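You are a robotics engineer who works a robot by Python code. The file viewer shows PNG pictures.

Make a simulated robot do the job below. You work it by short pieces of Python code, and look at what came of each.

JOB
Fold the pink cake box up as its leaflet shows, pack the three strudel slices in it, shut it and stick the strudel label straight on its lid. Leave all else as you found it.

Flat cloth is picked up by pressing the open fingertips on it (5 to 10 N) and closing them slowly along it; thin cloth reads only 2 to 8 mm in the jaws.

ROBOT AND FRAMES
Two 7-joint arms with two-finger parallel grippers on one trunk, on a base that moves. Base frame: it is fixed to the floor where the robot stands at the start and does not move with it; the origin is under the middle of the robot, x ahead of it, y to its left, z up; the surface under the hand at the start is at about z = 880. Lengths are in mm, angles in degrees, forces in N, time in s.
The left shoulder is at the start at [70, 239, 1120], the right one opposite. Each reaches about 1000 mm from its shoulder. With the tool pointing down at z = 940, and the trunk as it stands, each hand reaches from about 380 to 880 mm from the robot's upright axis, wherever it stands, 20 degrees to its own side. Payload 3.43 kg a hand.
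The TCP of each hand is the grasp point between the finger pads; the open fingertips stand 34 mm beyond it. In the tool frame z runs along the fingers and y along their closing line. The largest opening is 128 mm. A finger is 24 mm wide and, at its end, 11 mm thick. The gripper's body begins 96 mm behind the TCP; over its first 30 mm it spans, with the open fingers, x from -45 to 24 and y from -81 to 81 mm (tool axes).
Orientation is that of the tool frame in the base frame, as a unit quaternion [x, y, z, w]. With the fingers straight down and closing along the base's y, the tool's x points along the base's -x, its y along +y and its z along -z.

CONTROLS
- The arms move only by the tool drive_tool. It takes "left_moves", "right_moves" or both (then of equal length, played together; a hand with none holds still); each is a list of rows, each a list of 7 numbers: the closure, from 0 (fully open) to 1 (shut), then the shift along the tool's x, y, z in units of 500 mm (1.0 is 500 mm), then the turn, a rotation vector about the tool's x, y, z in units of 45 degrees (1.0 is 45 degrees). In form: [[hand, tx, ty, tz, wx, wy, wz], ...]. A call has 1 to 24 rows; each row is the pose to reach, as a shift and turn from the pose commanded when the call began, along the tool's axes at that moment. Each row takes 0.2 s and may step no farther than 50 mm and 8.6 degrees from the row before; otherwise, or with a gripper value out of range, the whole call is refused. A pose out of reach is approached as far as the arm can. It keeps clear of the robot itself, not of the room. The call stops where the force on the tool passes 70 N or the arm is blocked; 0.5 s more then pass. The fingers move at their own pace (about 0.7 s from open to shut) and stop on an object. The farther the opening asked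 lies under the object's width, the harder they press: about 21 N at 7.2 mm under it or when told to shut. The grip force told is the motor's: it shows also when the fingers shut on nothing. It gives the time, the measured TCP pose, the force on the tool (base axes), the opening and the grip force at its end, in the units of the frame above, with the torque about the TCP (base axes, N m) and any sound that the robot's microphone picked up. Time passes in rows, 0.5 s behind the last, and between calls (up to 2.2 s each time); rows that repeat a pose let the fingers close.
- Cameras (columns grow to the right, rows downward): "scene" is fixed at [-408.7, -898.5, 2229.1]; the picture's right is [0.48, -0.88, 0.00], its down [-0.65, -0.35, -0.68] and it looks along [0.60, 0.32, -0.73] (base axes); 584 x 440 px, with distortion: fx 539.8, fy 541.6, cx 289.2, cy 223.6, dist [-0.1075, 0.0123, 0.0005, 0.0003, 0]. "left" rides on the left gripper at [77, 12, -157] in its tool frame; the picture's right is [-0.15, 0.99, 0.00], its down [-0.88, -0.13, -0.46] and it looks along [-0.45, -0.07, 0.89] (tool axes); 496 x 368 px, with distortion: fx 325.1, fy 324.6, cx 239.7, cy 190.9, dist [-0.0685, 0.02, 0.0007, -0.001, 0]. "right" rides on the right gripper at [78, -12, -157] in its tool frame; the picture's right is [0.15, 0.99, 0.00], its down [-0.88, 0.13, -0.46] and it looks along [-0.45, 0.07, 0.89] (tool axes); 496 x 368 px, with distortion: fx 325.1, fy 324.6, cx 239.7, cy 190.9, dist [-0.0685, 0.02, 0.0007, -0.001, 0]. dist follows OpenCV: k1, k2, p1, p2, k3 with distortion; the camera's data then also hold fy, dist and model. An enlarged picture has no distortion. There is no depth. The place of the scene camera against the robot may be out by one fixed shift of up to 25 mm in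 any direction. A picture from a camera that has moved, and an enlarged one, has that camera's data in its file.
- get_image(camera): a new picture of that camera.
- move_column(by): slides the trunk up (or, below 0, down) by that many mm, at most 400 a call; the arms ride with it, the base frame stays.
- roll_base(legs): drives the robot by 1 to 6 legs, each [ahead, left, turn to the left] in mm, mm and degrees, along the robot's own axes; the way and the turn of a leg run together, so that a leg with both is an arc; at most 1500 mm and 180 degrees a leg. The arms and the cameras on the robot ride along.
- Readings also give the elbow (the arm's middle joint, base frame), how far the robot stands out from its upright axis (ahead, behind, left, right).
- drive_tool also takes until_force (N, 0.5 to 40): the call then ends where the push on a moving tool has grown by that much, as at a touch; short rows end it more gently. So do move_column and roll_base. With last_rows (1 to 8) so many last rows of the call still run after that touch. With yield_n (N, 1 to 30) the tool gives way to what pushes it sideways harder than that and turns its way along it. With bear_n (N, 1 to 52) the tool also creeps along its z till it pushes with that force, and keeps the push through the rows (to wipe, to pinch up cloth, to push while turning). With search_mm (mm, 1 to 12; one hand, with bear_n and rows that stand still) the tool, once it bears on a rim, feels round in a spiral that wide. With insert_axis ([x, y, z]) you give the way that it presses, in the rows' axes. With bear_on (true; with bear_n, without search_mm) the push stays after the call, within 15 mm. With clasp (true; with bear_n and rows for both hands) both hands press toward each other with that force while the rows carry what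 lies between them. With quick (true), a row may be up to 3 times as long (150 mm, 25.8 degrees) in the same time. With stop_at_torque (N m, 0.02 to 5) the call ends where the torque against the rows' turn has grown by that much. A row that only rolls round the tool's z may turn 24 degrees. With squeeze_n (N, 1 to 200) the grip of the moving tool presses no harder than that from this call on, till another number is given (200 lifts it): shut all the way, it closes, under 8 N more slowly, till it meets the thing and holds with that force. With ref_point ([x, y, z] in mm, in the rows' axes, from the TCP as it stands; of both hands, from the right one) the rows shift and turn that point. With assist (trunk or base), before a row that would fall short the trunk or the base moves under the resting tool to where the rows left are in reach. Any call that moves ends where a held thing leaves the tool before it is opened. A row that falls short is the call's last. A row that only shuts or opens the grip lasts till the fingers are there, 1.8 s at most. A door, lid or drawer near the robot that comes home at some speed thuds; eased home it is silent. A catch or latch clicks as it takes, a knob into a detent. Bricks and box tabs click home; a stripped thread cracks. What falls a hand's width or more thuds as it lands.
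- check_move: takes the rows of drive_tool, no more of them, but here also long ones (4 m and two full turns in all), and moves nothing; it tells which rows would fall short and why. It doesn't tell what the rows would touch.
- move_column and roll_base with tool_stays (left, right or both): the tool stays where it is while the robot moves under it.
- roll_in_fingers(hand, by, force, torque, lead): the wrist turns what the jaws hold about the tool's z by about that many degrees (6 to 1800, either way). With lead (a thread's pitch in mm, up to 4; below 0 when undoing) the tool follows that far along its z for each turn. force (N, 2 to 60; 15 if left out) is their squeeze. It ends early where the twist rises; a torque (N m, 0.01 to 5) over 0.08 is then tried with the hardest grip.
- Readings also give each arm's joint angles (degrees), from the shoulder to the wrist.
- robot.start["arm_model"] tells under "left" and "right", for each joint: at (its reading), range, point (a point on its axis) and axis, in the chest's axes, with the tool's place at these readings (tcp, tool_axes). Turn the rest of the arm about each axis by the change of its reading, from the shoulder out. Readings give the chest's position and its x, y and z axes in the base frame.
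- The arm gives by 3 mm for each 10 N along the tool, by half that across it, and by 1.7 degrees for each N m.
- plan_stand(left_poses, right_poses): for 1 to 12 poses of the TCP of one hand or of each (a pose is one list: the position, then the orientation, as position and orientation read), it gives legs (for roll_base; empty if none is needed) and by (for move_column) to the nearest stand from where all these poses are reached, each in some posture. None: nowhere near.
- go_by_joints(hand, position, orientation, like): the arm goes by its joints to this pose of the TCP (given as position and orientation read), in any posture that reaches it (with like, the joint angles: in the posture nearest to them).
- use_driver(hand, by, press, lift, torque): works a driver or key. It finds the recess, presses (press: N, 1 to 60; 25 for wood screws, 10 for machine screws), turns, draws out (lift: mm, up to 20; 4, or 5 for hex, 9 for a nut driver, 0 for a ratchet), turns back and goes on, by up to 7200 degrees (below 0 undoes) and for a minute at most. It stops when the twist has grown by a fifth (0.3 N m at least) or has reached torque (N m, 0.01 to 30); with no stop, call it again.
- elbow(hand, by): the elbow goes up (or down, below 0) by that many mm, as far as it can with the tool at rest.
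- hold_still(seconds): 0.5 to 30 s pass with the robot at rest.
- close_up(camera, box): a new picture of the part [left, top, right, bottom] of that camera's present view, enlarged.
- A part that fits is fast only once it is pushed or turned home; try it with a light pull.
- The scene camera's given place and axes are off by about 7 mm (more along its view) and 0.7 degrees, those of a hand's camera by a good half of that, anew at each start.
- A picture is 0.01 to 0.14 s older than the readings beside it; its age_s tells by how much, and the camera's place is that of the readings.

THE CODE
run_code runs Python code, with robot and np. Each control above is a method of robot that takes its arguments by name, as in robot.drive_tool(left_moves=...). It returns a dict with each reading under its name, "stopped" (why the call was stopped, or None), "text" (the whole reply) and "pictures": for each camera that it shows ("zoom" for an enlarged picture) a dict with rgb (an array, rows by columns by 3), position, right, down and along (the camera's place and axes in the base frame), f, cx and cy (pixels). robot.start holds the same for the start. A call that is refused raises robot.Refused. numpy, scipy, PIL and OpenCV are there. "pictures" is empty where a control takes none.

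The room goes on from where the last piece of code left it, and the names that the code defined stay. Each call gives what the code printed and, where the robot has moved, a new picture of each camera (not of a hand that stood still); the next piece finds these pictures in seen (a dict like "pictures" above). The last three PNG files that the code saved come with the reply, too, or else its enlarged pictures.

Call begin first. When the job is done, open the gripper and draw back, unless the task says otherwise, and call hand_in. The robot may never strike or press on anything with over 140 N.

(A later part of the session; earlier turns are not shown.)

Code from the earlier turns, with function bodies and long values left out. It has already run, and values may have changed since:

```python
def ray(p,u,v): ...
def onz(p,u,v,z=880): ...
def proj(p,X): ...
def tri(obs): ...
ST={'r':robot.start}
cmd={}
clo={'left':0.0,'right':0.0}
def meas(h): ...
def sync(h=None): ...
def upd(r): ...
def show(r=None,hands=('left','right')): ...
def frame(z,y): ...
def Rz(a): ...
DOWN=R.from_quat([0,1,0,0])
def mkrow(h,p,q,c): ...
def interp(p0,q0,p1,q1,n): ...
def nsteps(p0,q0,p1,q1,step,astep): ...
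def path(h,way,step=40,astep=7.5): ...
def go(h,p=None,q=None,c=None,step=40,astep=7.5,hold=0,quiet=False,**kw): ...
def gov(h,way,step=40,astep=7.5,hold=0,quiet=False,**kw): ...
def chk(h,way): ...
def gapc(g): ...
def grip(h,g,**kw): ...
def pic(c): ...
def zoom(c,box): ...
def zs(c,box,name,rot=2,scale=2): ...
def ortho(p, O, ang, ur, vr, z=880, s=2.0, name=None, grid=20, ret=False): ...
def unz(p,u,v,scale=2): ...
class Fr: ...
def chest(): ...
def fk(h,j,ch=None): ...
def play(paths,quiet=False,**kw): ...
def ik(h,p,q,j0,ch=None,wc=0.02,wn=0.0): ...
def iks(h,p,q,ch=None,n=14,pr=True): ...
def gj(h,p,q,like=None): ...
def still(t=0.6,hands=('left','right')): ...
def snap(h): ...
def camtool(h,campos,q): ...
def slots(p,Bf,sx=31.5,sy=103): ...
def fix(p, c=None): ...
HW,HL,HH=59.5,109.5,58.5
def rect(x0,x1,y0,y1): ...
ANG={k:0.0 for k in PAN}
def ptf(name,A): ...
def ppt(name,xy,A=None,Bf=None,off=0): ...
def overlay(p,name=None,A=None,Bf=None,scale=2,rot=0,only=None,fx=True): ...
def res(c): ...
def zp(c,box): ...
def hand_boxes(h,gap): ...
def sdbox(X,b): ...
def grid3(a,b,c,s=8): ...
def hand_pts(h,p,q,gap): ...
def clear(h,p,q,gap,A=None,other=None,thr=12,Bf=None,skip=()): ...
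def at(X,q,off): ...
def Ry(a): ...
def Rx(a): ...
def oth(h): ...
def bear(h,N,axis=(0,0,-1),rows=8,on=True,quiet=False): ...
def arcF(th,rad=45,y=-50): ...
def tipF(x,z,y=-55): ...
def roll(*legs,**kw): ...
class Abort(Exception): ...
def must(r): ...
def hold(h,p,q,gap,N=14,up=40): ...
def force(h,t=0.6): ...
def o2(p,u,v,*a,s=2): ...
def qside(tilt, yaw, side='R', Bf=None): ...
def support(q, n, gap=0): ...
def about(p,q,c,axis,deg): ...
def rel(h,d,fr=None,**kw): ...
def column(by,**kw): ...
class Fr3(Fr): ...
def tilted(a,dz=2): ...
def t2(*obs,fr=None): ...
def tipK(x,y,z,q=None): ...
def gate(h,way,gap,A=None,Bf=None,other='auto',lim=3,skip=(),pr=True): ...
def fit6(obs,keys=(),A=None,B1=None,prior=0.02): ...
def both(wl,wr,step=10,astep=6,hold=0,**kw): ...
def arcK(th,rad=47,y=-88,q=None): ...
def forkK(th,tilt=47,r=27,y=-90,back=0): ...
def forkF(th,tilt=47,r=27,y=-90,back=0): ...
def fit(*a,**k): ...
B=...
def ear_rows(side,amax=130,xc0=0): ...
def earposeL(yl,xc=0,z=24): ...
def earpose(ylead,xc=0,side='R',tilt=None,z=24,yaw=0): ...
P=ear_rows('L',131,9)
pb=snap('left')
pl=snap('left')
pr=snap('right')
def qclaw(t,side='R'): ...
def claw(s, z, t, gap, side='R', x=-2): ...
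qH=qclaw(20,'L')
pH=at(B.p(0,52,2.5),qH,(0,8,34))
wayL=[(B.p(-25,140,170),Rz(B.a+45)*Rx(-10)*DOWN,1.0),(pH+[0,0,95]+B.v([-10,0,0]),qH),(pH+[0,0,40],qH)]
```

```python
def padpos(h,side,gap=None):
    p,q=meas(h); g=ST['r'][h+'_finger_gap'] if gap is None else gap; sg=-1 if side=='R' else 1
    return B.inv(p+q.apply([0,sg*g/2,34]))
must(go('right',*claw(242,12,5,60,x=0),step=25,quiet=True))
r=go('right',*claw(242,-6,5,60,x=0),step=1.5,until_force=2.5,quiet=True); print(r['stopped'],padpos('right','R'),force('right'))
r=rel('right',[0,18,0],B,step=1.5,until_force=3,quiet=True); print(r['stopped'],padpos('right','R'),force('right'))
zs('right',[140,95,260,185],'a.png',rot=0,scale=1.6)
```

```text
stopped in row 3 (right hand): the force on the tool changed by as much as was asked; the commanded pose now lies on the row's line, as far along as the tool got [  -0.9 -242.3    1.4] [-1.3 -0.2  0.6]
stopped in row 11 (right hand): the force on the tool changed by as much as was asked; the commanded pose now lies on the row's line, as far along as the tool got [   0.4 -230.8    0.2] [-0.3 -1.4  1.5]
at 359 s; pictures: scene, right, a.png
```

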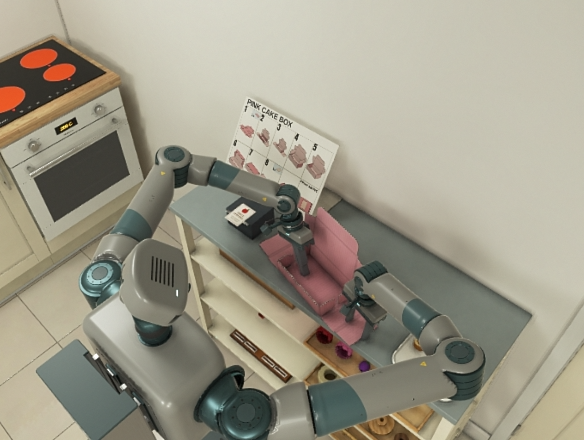

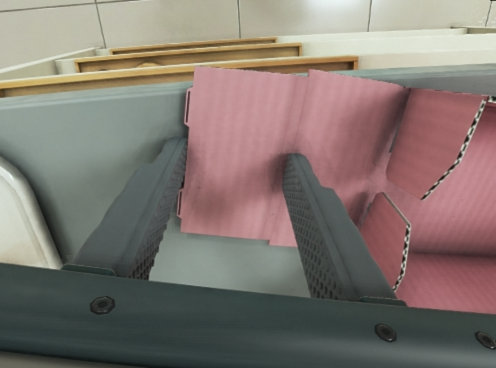

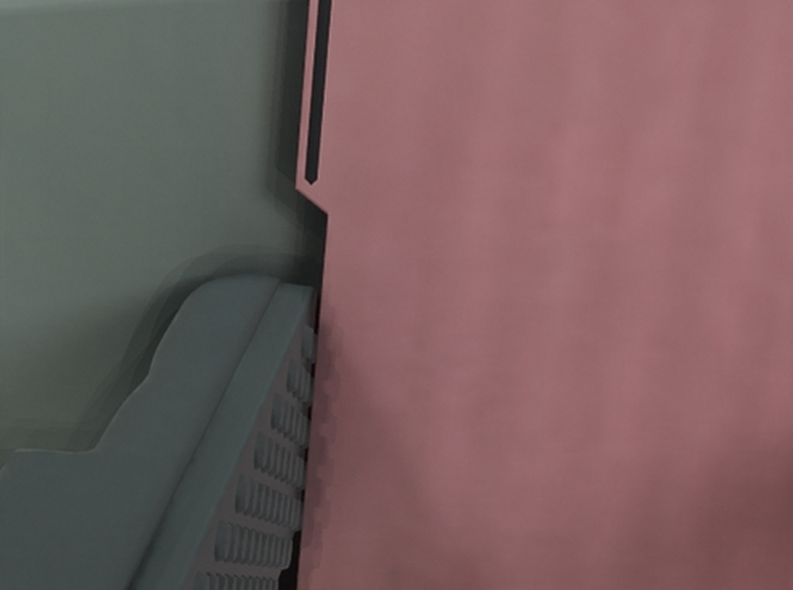

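```python
def edge_lift(h,side,H=34,N=4):
    p0,q0=cmd[h]; inn=B.v([0,1 if side=='R' else -1,0]); P=[(p0,q0,clo[h])]*4
    for z in np.r_[np.linspace(0.7,6,6),np.linspace(8,H,14)]:
        P.append((p0+[0,0,z]+inn*(120-np.sqrt(120**2-z**2)),q0,clo[h]))
    return play({h:P},bear_n=N,insert_axis=list(map(float,q0.inv().apply(inn))))
r=edge_lift('right','R'); print(padpos('right','R'),force('right'))
overlay(snap('right'),'a.png',dict(ANG,oR=13,rR=4,iR=4))
overlay(zp('scene',[290,240,420,360]),'b.png',dict(ANG,oR=13,rR=4,iR=4))
```

```text
t=364.4 stop=None
  R p=[ 394.1 -672.2  950.7] z=[ 0.04   0.077 -0.996] y=[0.437 0.895 0.087] F=[ 0.  -1.9 -0.4] T=[-0.04, 0.02, 0.02] gap=60.7 gf=1.5
  right joints allow a turn about the tool's z of: [270.0, -70.0]
[   0.7 -224.9   34.2] [ 0.2 -2.1 -0.4]
at 365 s; pictures: scene, right, a.png, b.png
```

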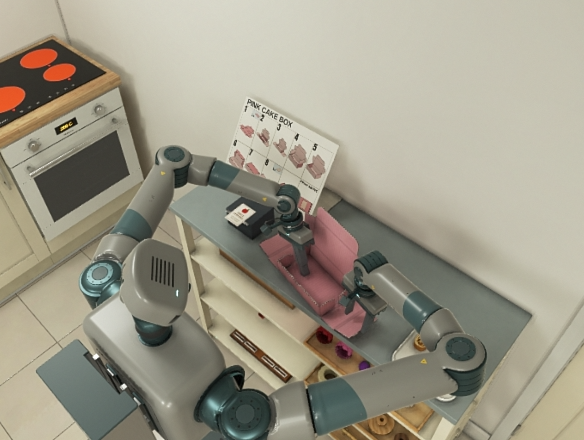

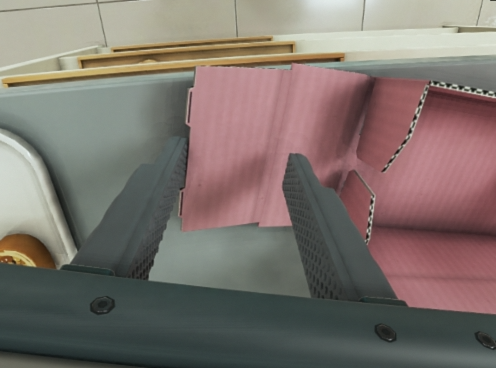

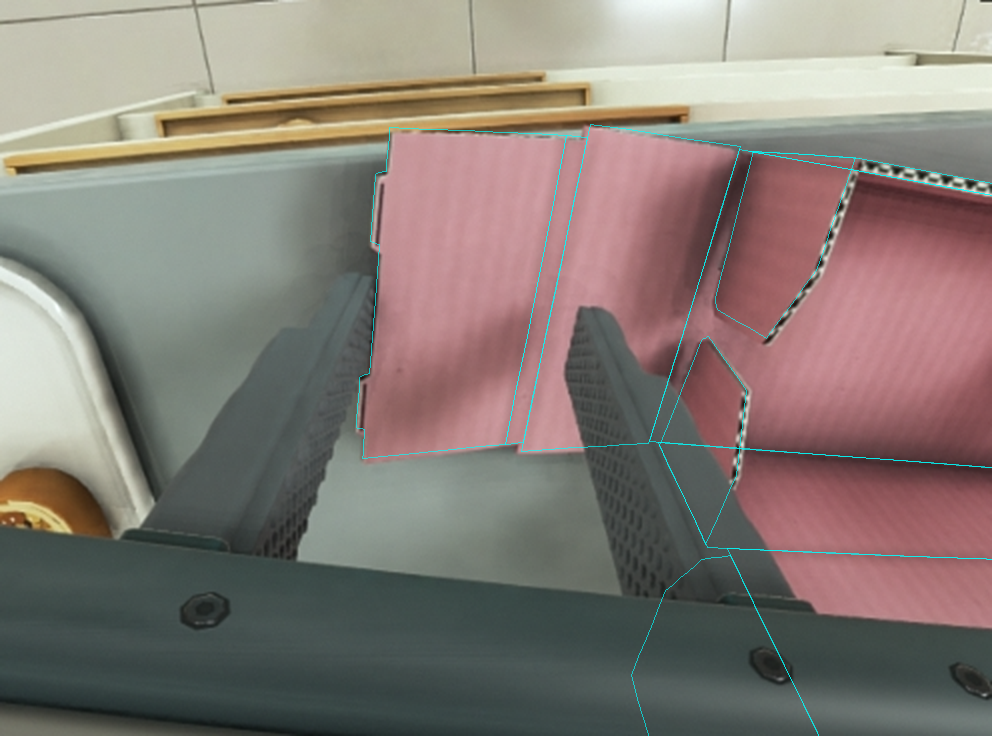

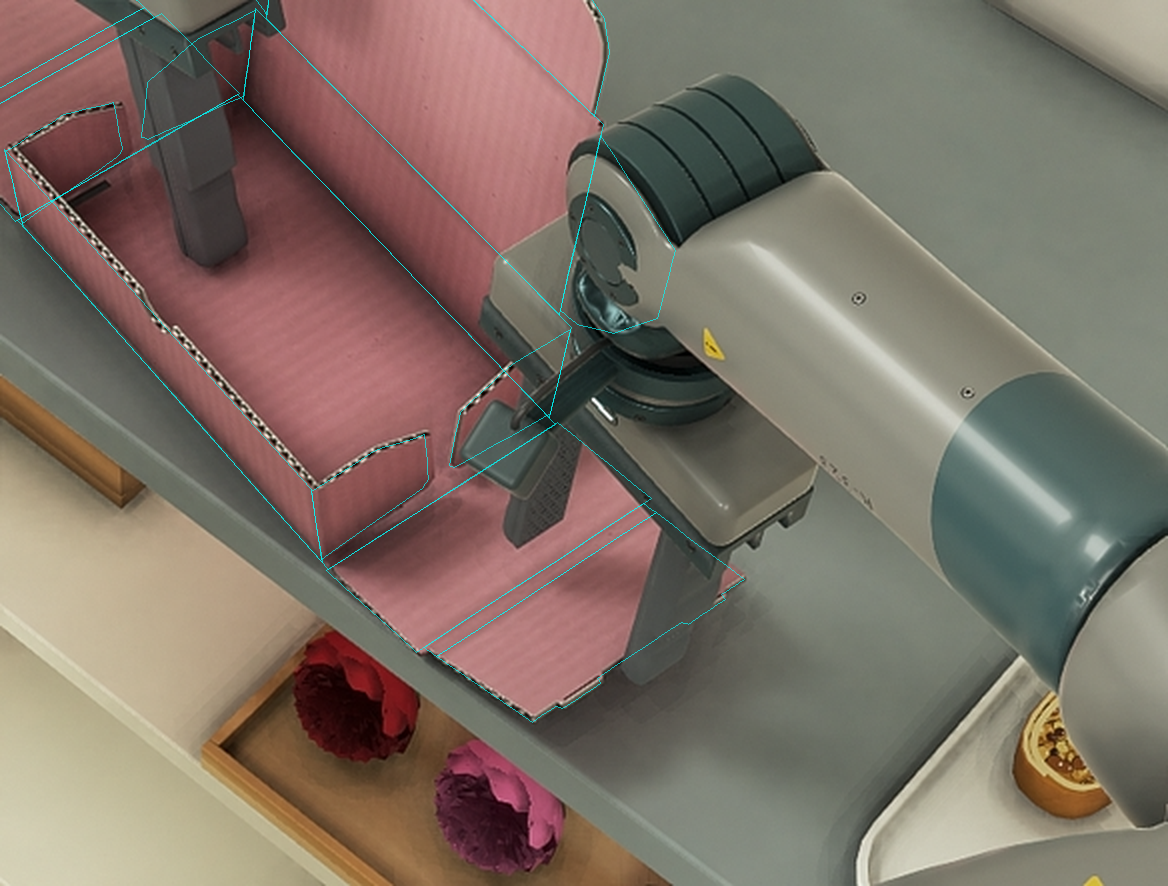

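```python
def arc_end(side,lst):
    return [claw(HL+r*np.cos(np.radians(ph)),1+r*np.sin(np.radians(ph)),t,60,side,0) for ph,r,t in lst]
ARC1=[(22,119.5,9),(28,118.5,13),(35,117,18),(45,114,24),(55,112,27)]
ARC2=[(65,110,28),(75,108,28),(85,106,28),(95,103,28),(104,99,28)]
print(clear('right',*arc_end('R',ARC2)[-1][:2],60,dict(ANG,oR=90,rR=20,iR=20),oth('right')))
r=gov('right',arc_end('R',ARC1),step=6,astep=3,until_force=8,quiet=True); print(r['stopped'],padpos('right','R'),force('right'))
overlay(snap('right'),'a.png',dict(ANG,oR=40,rR=17,iR=15))
if not r['bad']:
    r=gov('right',arc_end('R',ARC2),step=6,astep=3,until_force=6,quiet=True); print(r['stopped'],padpos('right','R'),force('right'))
    overlay(snap('left'),'b.png',dict(ANG,oR=87,rR=18,iR=16))
    overlay(zp('scene',[290,240,420,360]),'c.png',dict(ANG,oR=87,rR=18,iR=16))
```

```text
['iR/tip- 4']
None [  -0.6 -173.9   94.4] [ 0.  -1.4  1.7]
None [  0.8 -87.3  98.2] [ 1.  -3.2  0.9]
at 374 s; pictures: scene, right, a.png, b.png, c.png
```

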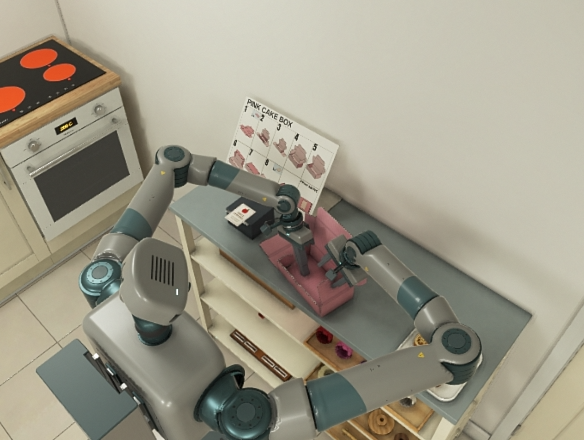

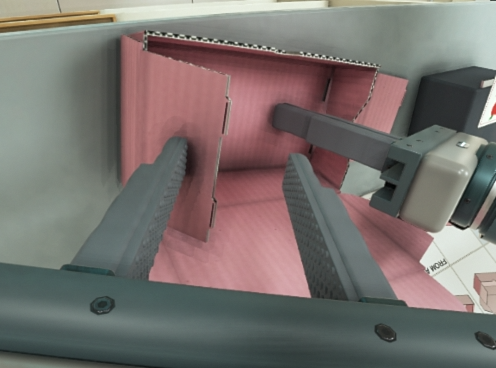

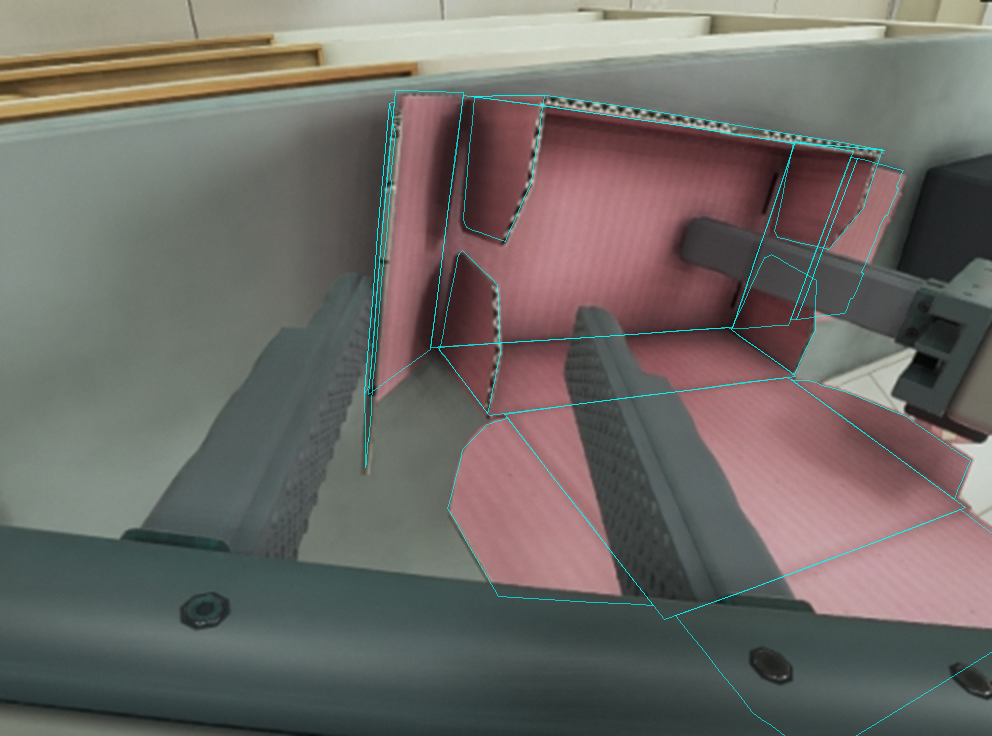

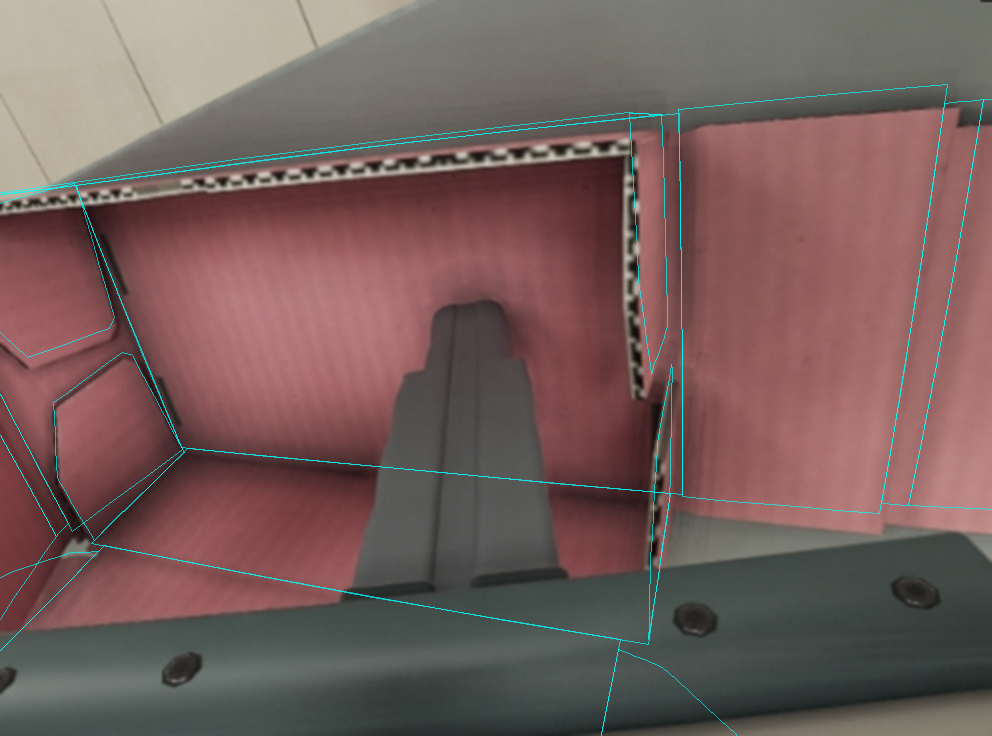

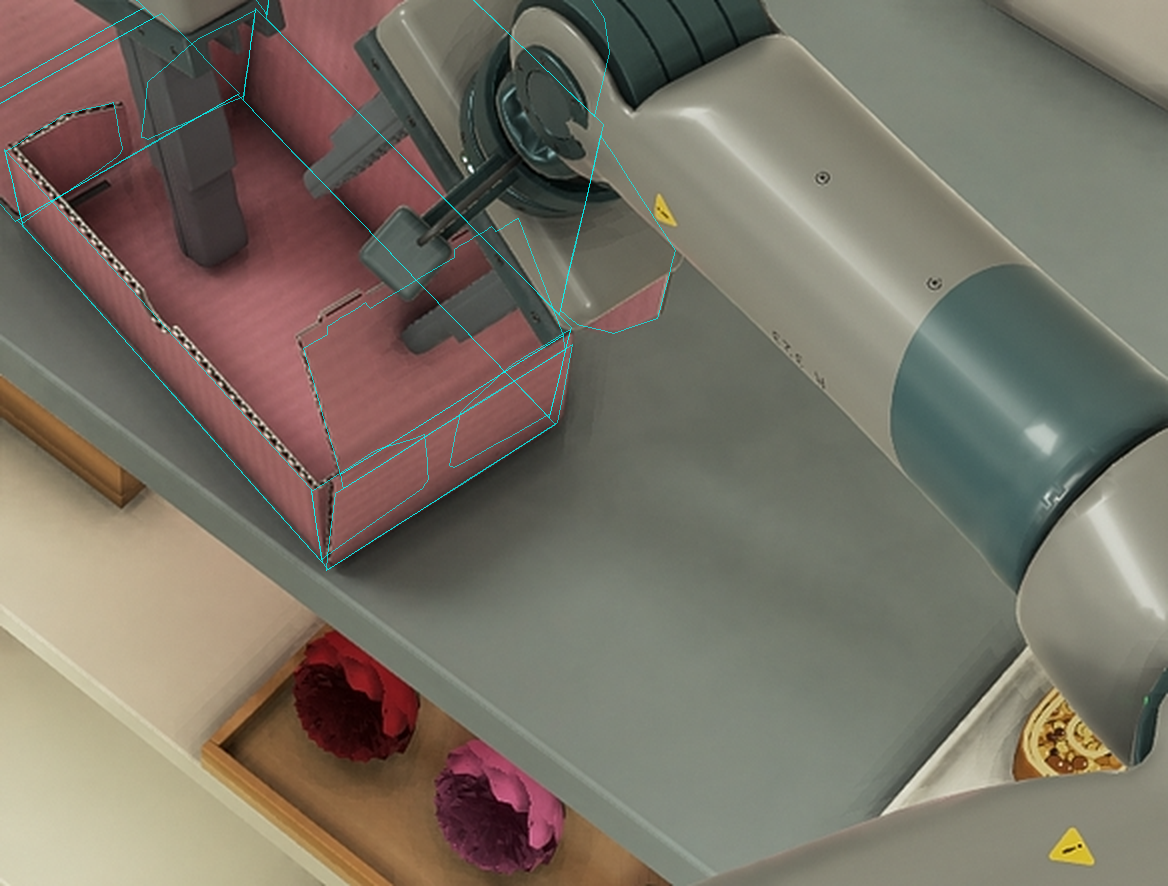

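```python
def roll_way(side,psis,t=28,gap=30,rho=40):
    out=[]
    for ps in psis:
        a2=np.radians(min(85,(ps-90)*0.58)); H=np.array([HL-7.5*np.sin(a2),59.5+7.5*np.cos(a2)]); a=np.radians(ps)
        c=H+rho*np.array([np.cos(a),np.sin(a)])+1.5*np.array([np.sin(a),-np.cos(a)])
        c[1]+=np.interp(ps,[140,180],[0,3])
        out.append(claw(c[0],c[1],t,gap,side,0))
    return out
W=roll_way('R',[130,140,150,160,170,180,190])
print(clear('right',*W[-1][:2],30,dict(ANG,oR=90,rR=58,iR=42),oth('right')))
r=gov('right',W,step=4,astep=3,until_force=7,quiet=True); print(r['stopped'],padpos('right','R'),force('right'))
overlay(zp('scene',[290,240,420,360]),'a.png',dict(ANG,oR=90,rR=58,iR=42))
overlay(snap('left'),'b.png',dict(ANG,oR=90,rR=58,iR=42))
```

```text
['iR/tip- -1']
None [ -0.8 -64.7  63.4] [-0.  -1.1  2.8]
at 379 s; pictures: scene, right, a.png, b.png
```

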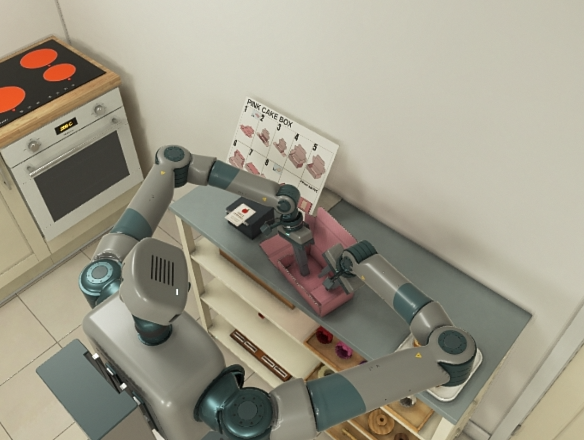

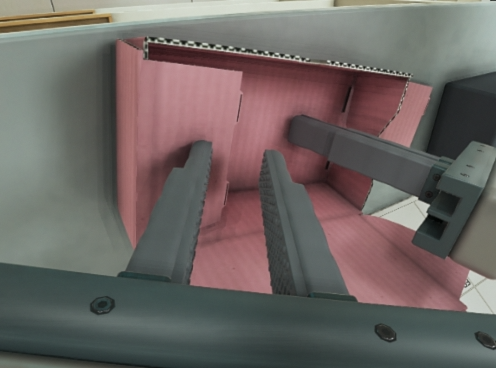

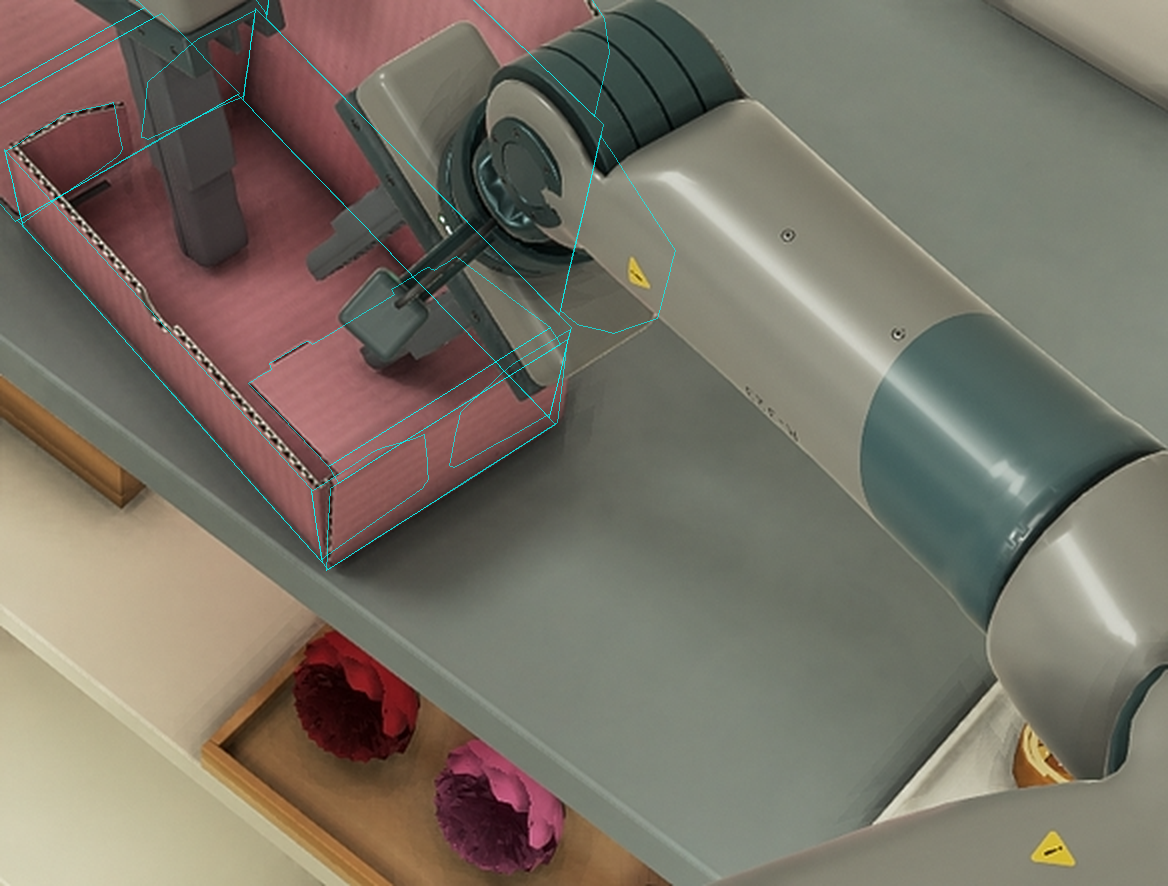

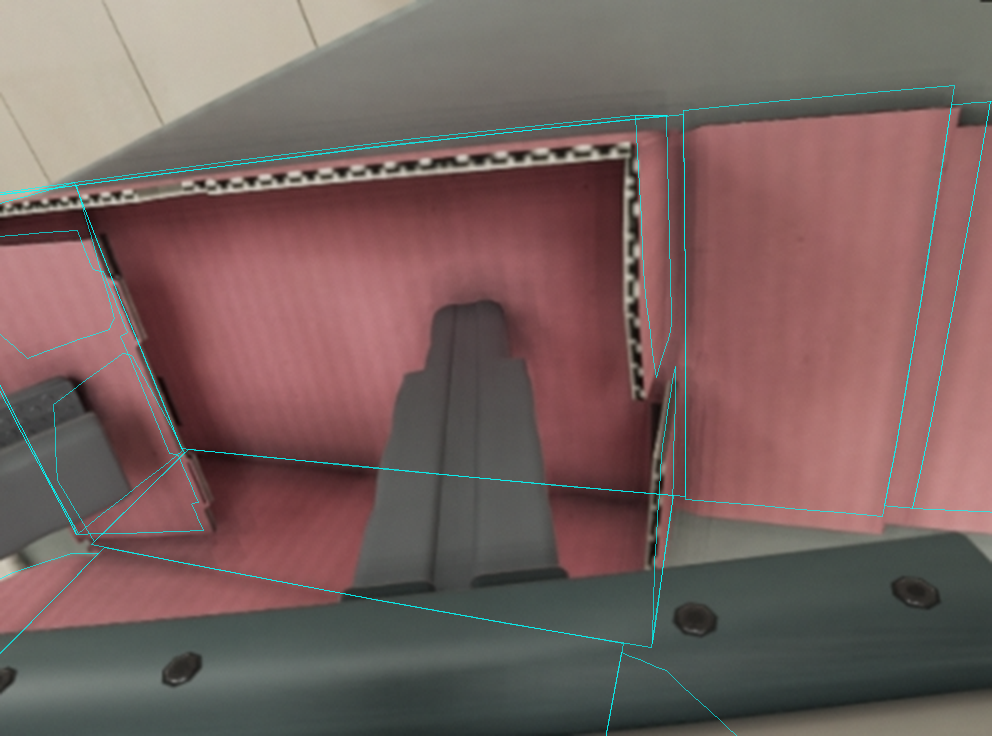

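```python
W=roll_way('R',[175,160,145,130])+[claw(105,102,28,30,'R',0),claw(140,102,28,30,'R',0),claw(175,95,28,30,'R',0),claw(215,100,28,30,'R',0)]
must(gov('right',W,step=8,astep=3,quiet=True))
pr=snap('right'); ps=zp('scene',[290,240,420,360])
overlay(pr,'a.png',dict(ANG,oR=55,rR=22,iR=10));overlay(ps,'b.png',dict(ANG,oR=55,rR=22,iR=10))
```

```text
at 385 s; pictures: scene, right, a.png, b.png
```

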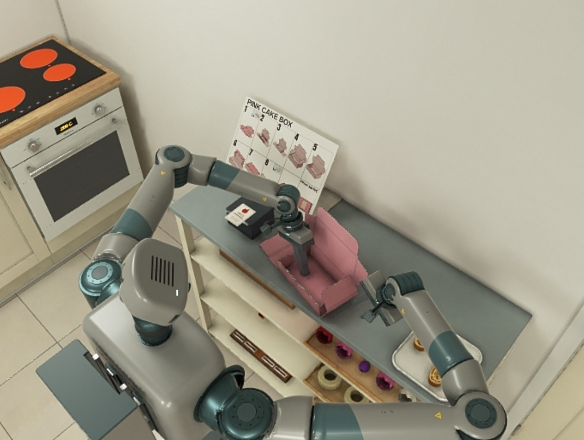

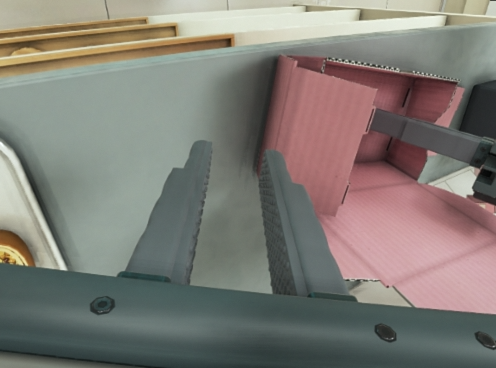

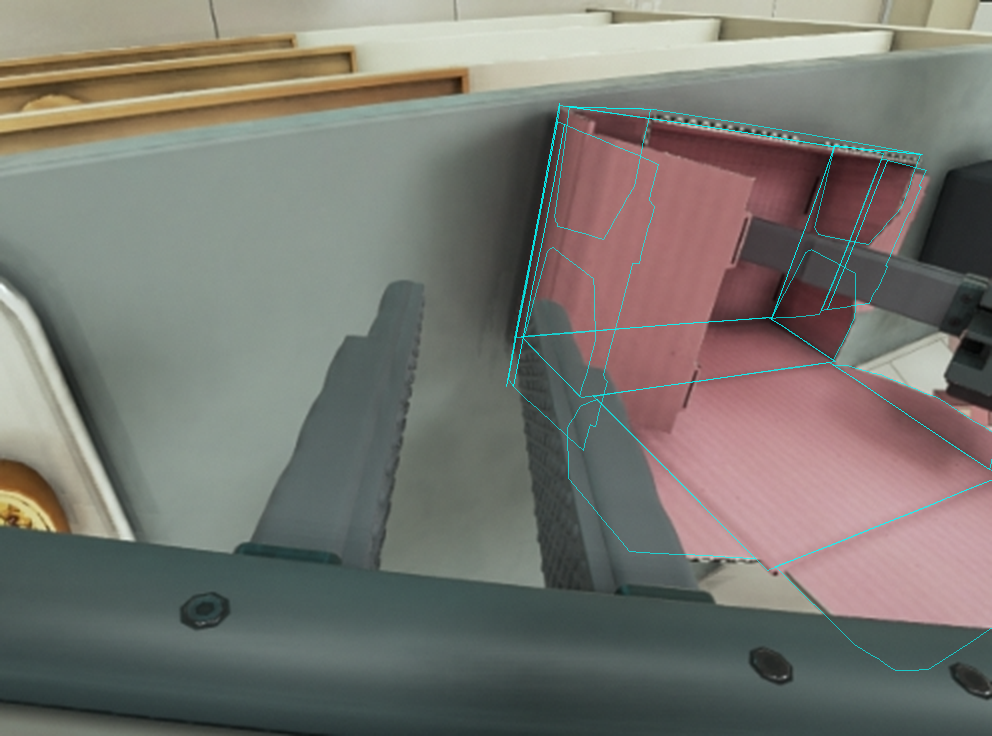

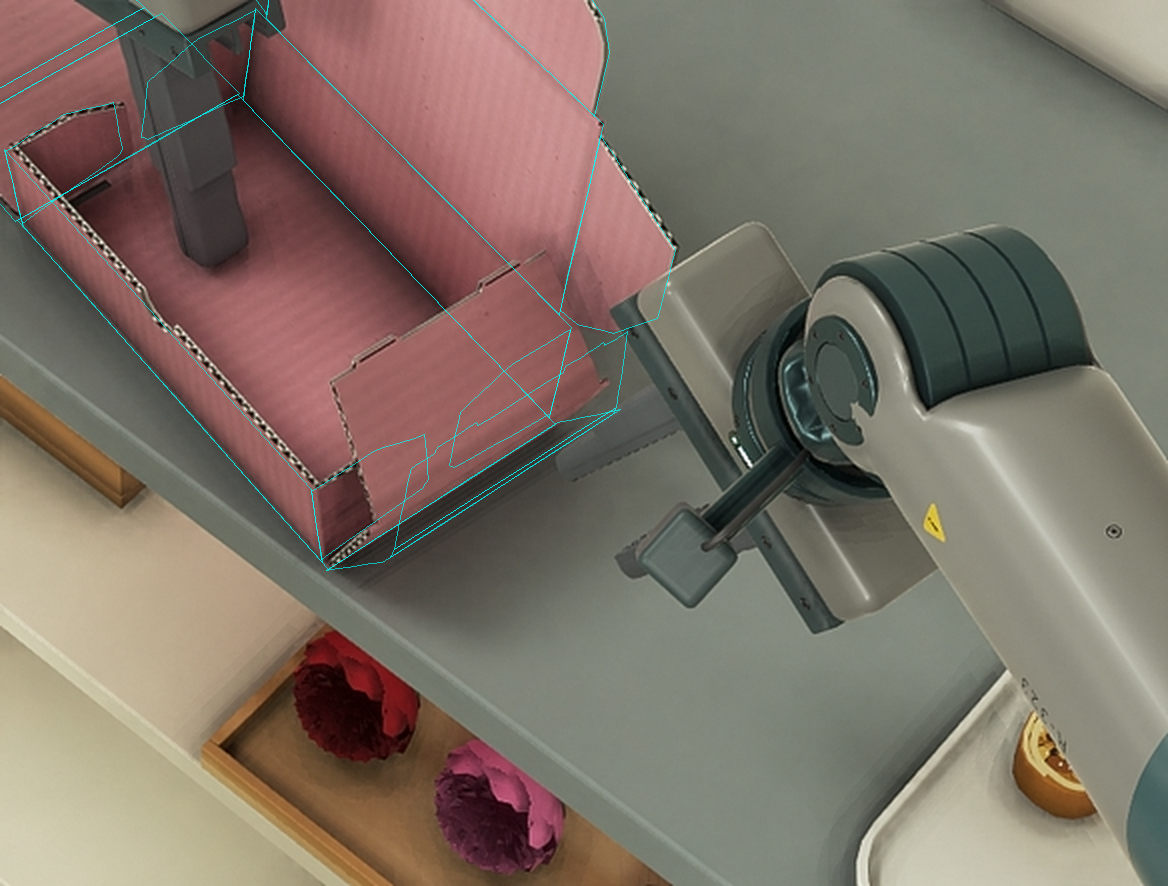

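```python
_,A=fit([o2(ps,332,384,'iR',-53.5,-232),o2(ps,545,251,'iR',53.5,-232),o2(ps,609,382,'oR',60.5,-168),o2(pr,753,178,'iR',-53.5,-232),o2(pr,671,432,'iR',53.5,-232),o2(pr,594,122,'oR',-60.5,-168)],['oR','rR','iR'],pose=False,A=dict(ANG,oR=68,rR=30,iR=20))
ANG.update(A)
def clawLU(L,U,side):
    d=np.array(U,float)-L; return claw(L[0],L[1],np.degrees(np.arctan2(d[1],-d[0])),np.linalg.norm(d),side,0)
LU0=[((180,44),(147,88)),((150,44),(117,88))]
LU1=[((130,44),(97,88)),((112.5,45),(80.5,88)),((112,46),(74,84)),((112,46),(70,78)),((111.5,46),(68,67)),((111.5,45),(68,59)),((111.5,44),(69,52))]
LU2=[((111.5,41),(72,41)),((111.5,35),(74,35)),((111.5,30),(77,30)),((111.5,25),(81,25)),((111.5,22),(85,22))]
W0=[clawLU(*a,'R') for a in LU0]
if gate('right',W0,55,lim=0):
    must(go('right',*W0[0],step=20,quiet=True)); must(go('right',*W0[1],step=8,quiet=True))
    r=gov('right',[clawLU(*a,'R') for a in LU1],step=4,astep=3,until_force=8,quiet=True); print(r['stopped'],padpos('right','R'),force('right'),ST['r']['right_finger_gap'],ST['r']['right_grasp_force'])
    overlay(zp('scene',[290,240,420,360]),'a.png',dict(ANG,oR=90,rR=63,iR=47));overlay(snap('right'),'b.png',dict(ANG,oR=90,rR=63,iR=47))
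```

```text
pose T [-11.3  11.    0. ] ang -11.8 {'oR': np.float64(68.1), 'rR': np.float64(48.6), 'iR': np.float64(4.2)} res [0.6 1.  2.6 1.7 0.9 1.9]
  0 []
  1 ['iR/tip+ 3']
every row is in reach
None [  -0.9 -112.    44.4] [0.7 0.8 1.1] 43.8 0.2
at 395 s; pictures: scene, right, a.png, b.png
```

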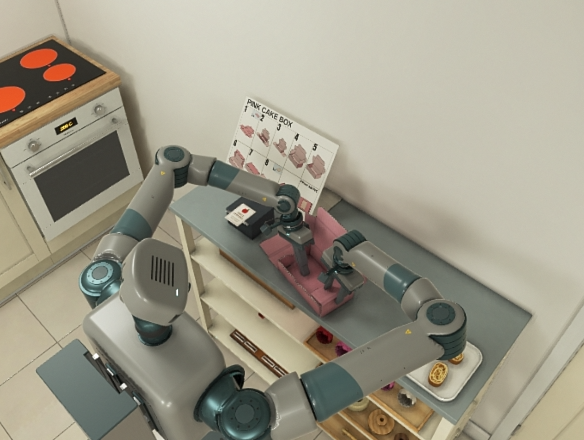

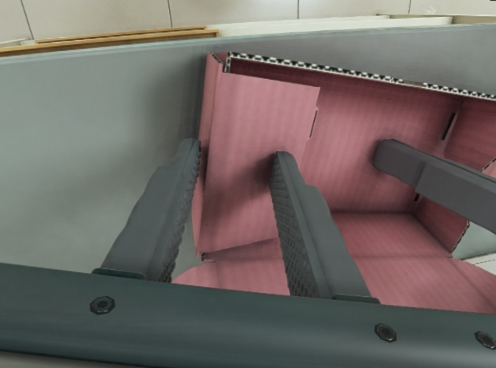

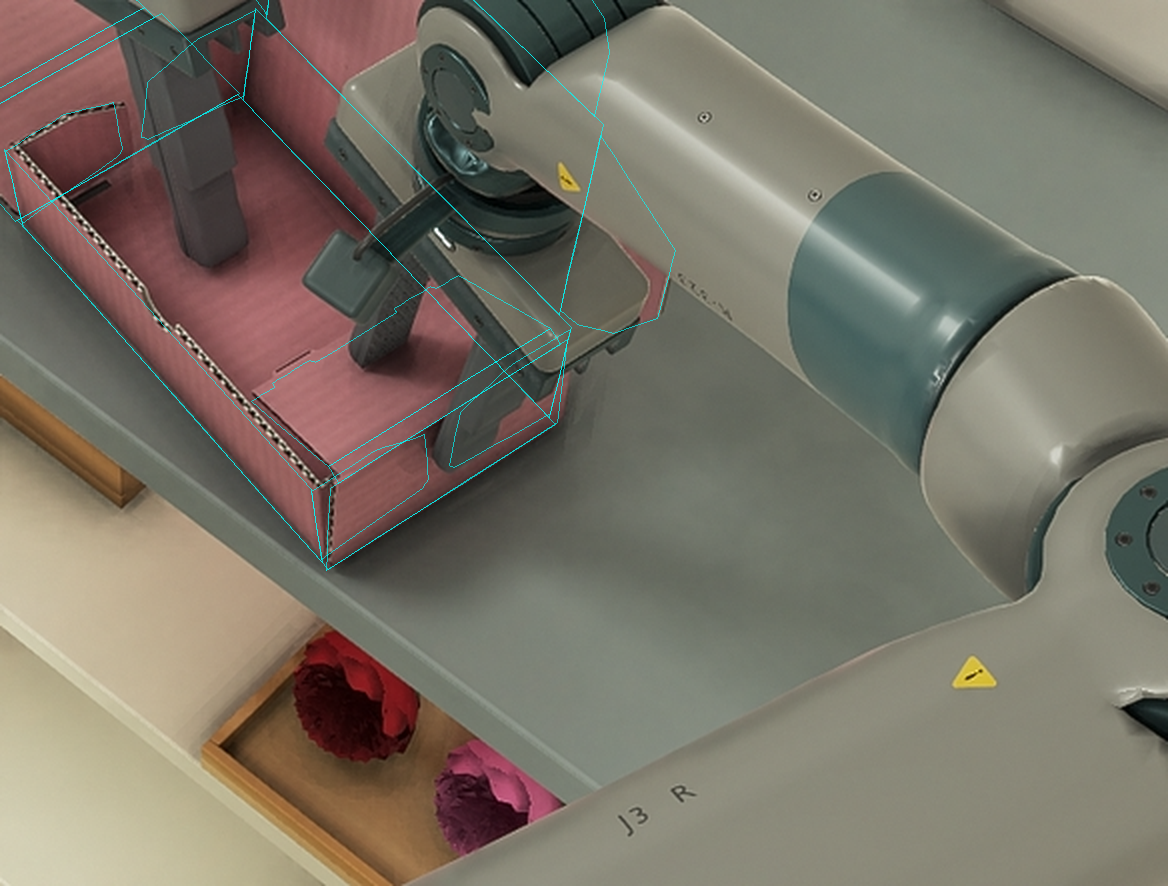

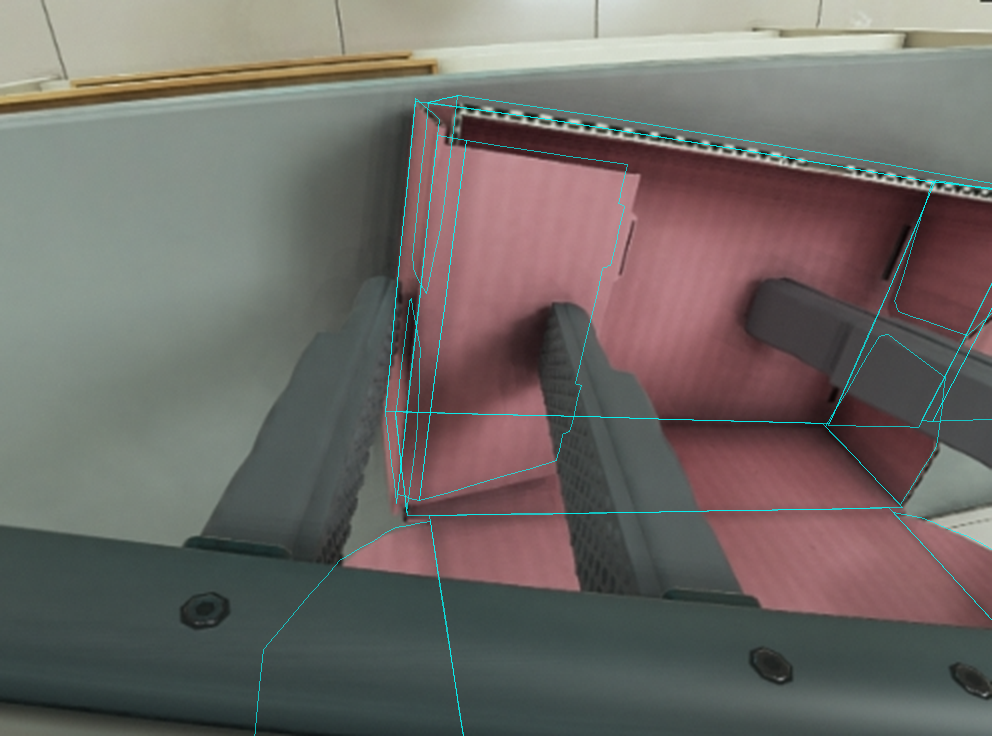

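```python
r=gov('right',[clawLU(*a,'R') for a in LU2],step=3,astep=3,until_force=9); print(padpos('right','R'),force('right'),ST['r']['right_finger_gap'],ST['r']['right_grasp_force'])
overlay(snap('left'),'a.png',dict(ANG,oR=90,rR=88,iR=68));overlay(snap('right'),'b.png',dict(ANG,oR=90,rR=88,iR=68))
```

```text
t=398.2 stop=stopped in row 13 (right hand): the held thing left the tool; the commanded pose is now the measured one
  R p=[ 438.2 -579.8  941.2] z=[-0.002 -0.001 -1.   ] y=[ 0.44   0.898 -0.002] F=[ 0.8  0.9 -0.3] T=[0.03, -0.03, -0.01] gap=30.0 gf=1.0
  right joints allow a turn about the tool's z of: [280.0, -80.0] | stopped in row 13 (right hand): the held thing left the tool; the commanded pose is now the measured one
[  -0.2 -110.3   27.2] [-0.4  0.4 -0.4] 27.0 1.7
at 399 s; pictures: scene, right, a.png, b.png
```

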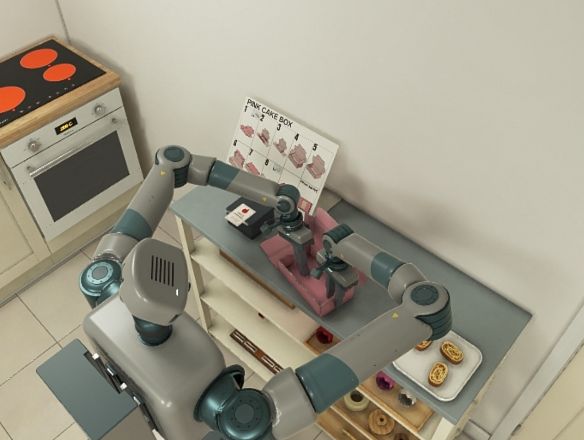

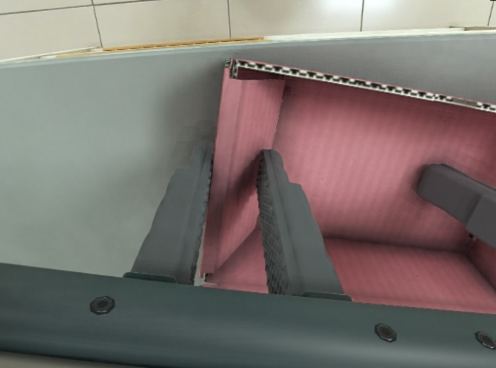

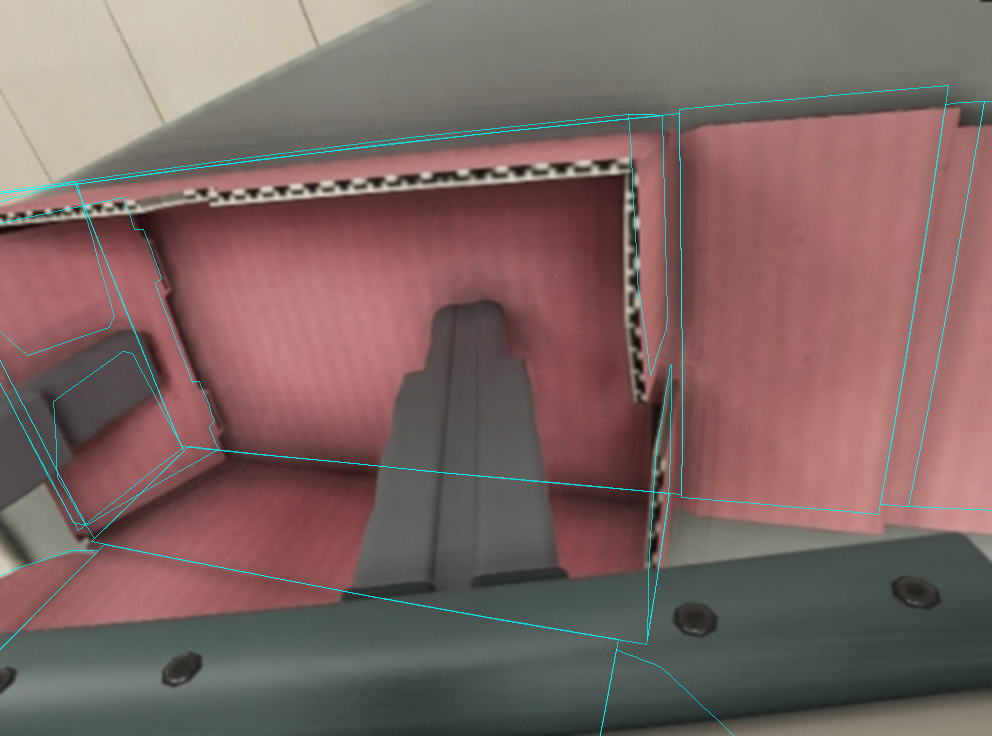

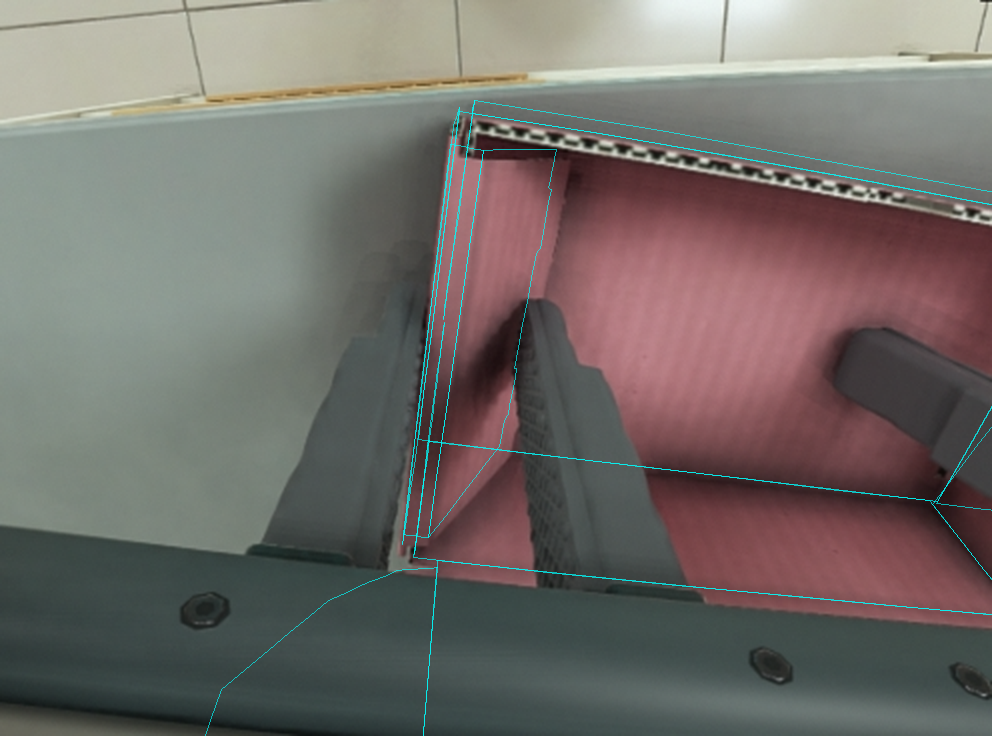

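```python
def sound(r): return [l for l in r['text'].split('\n') if 'sound' in l.lower() or 'click' in l.lower() or 'heard' in l.lower()]
for z,g in ((19,25),(16,21),(15,17),(15,13),(15,10),(15,7)):
    p,q,c=claw(111.3,z,0,max(g,10.5),'R',0)
    r=go('right',p,q,gapc(g),step=2,hold=2,quiet=True,squeeze_n=200)
    print(g,r['stopped'],sound(r),padpos('right','R'),B.iv(r['right_ft_force']),r['right_finger_gap'],r['right_grasp_force'])
overlay(snap('left'),'a.png',dict(ANG,oR=90,rR=90,iR=90));overlay(snap('right'),'b.png',dict(ANG,oR=90,rR=90,iR=90))
```

```text
25 None [] [  -2.2 -111.5   21.7] [0.6 4.5 5.4] 25.0 2.3
21 None [] [  -2.1 -110.9   21.5] [ 0.9  5.7 11.2] 23.3 6.7
17 None [] [  -0.7 -110.2   20.2] [ 0.7  9.  12.5] 22.2 12.7
13 None [] [  -0.2 -108.5   20.1] [ 0.6 11.  13.4] 20.8 17.5
10 None [] [  -0.2 -108.6   20. ] [ 1.3 12.1 12.7] 20.6 17.3
7 None [] [  -0.2 -108.7   20. ] [ 0.1 11.3 11.5] 20.3 17.1
at 405 s; pictures: scene, right, a.png, b.png
```

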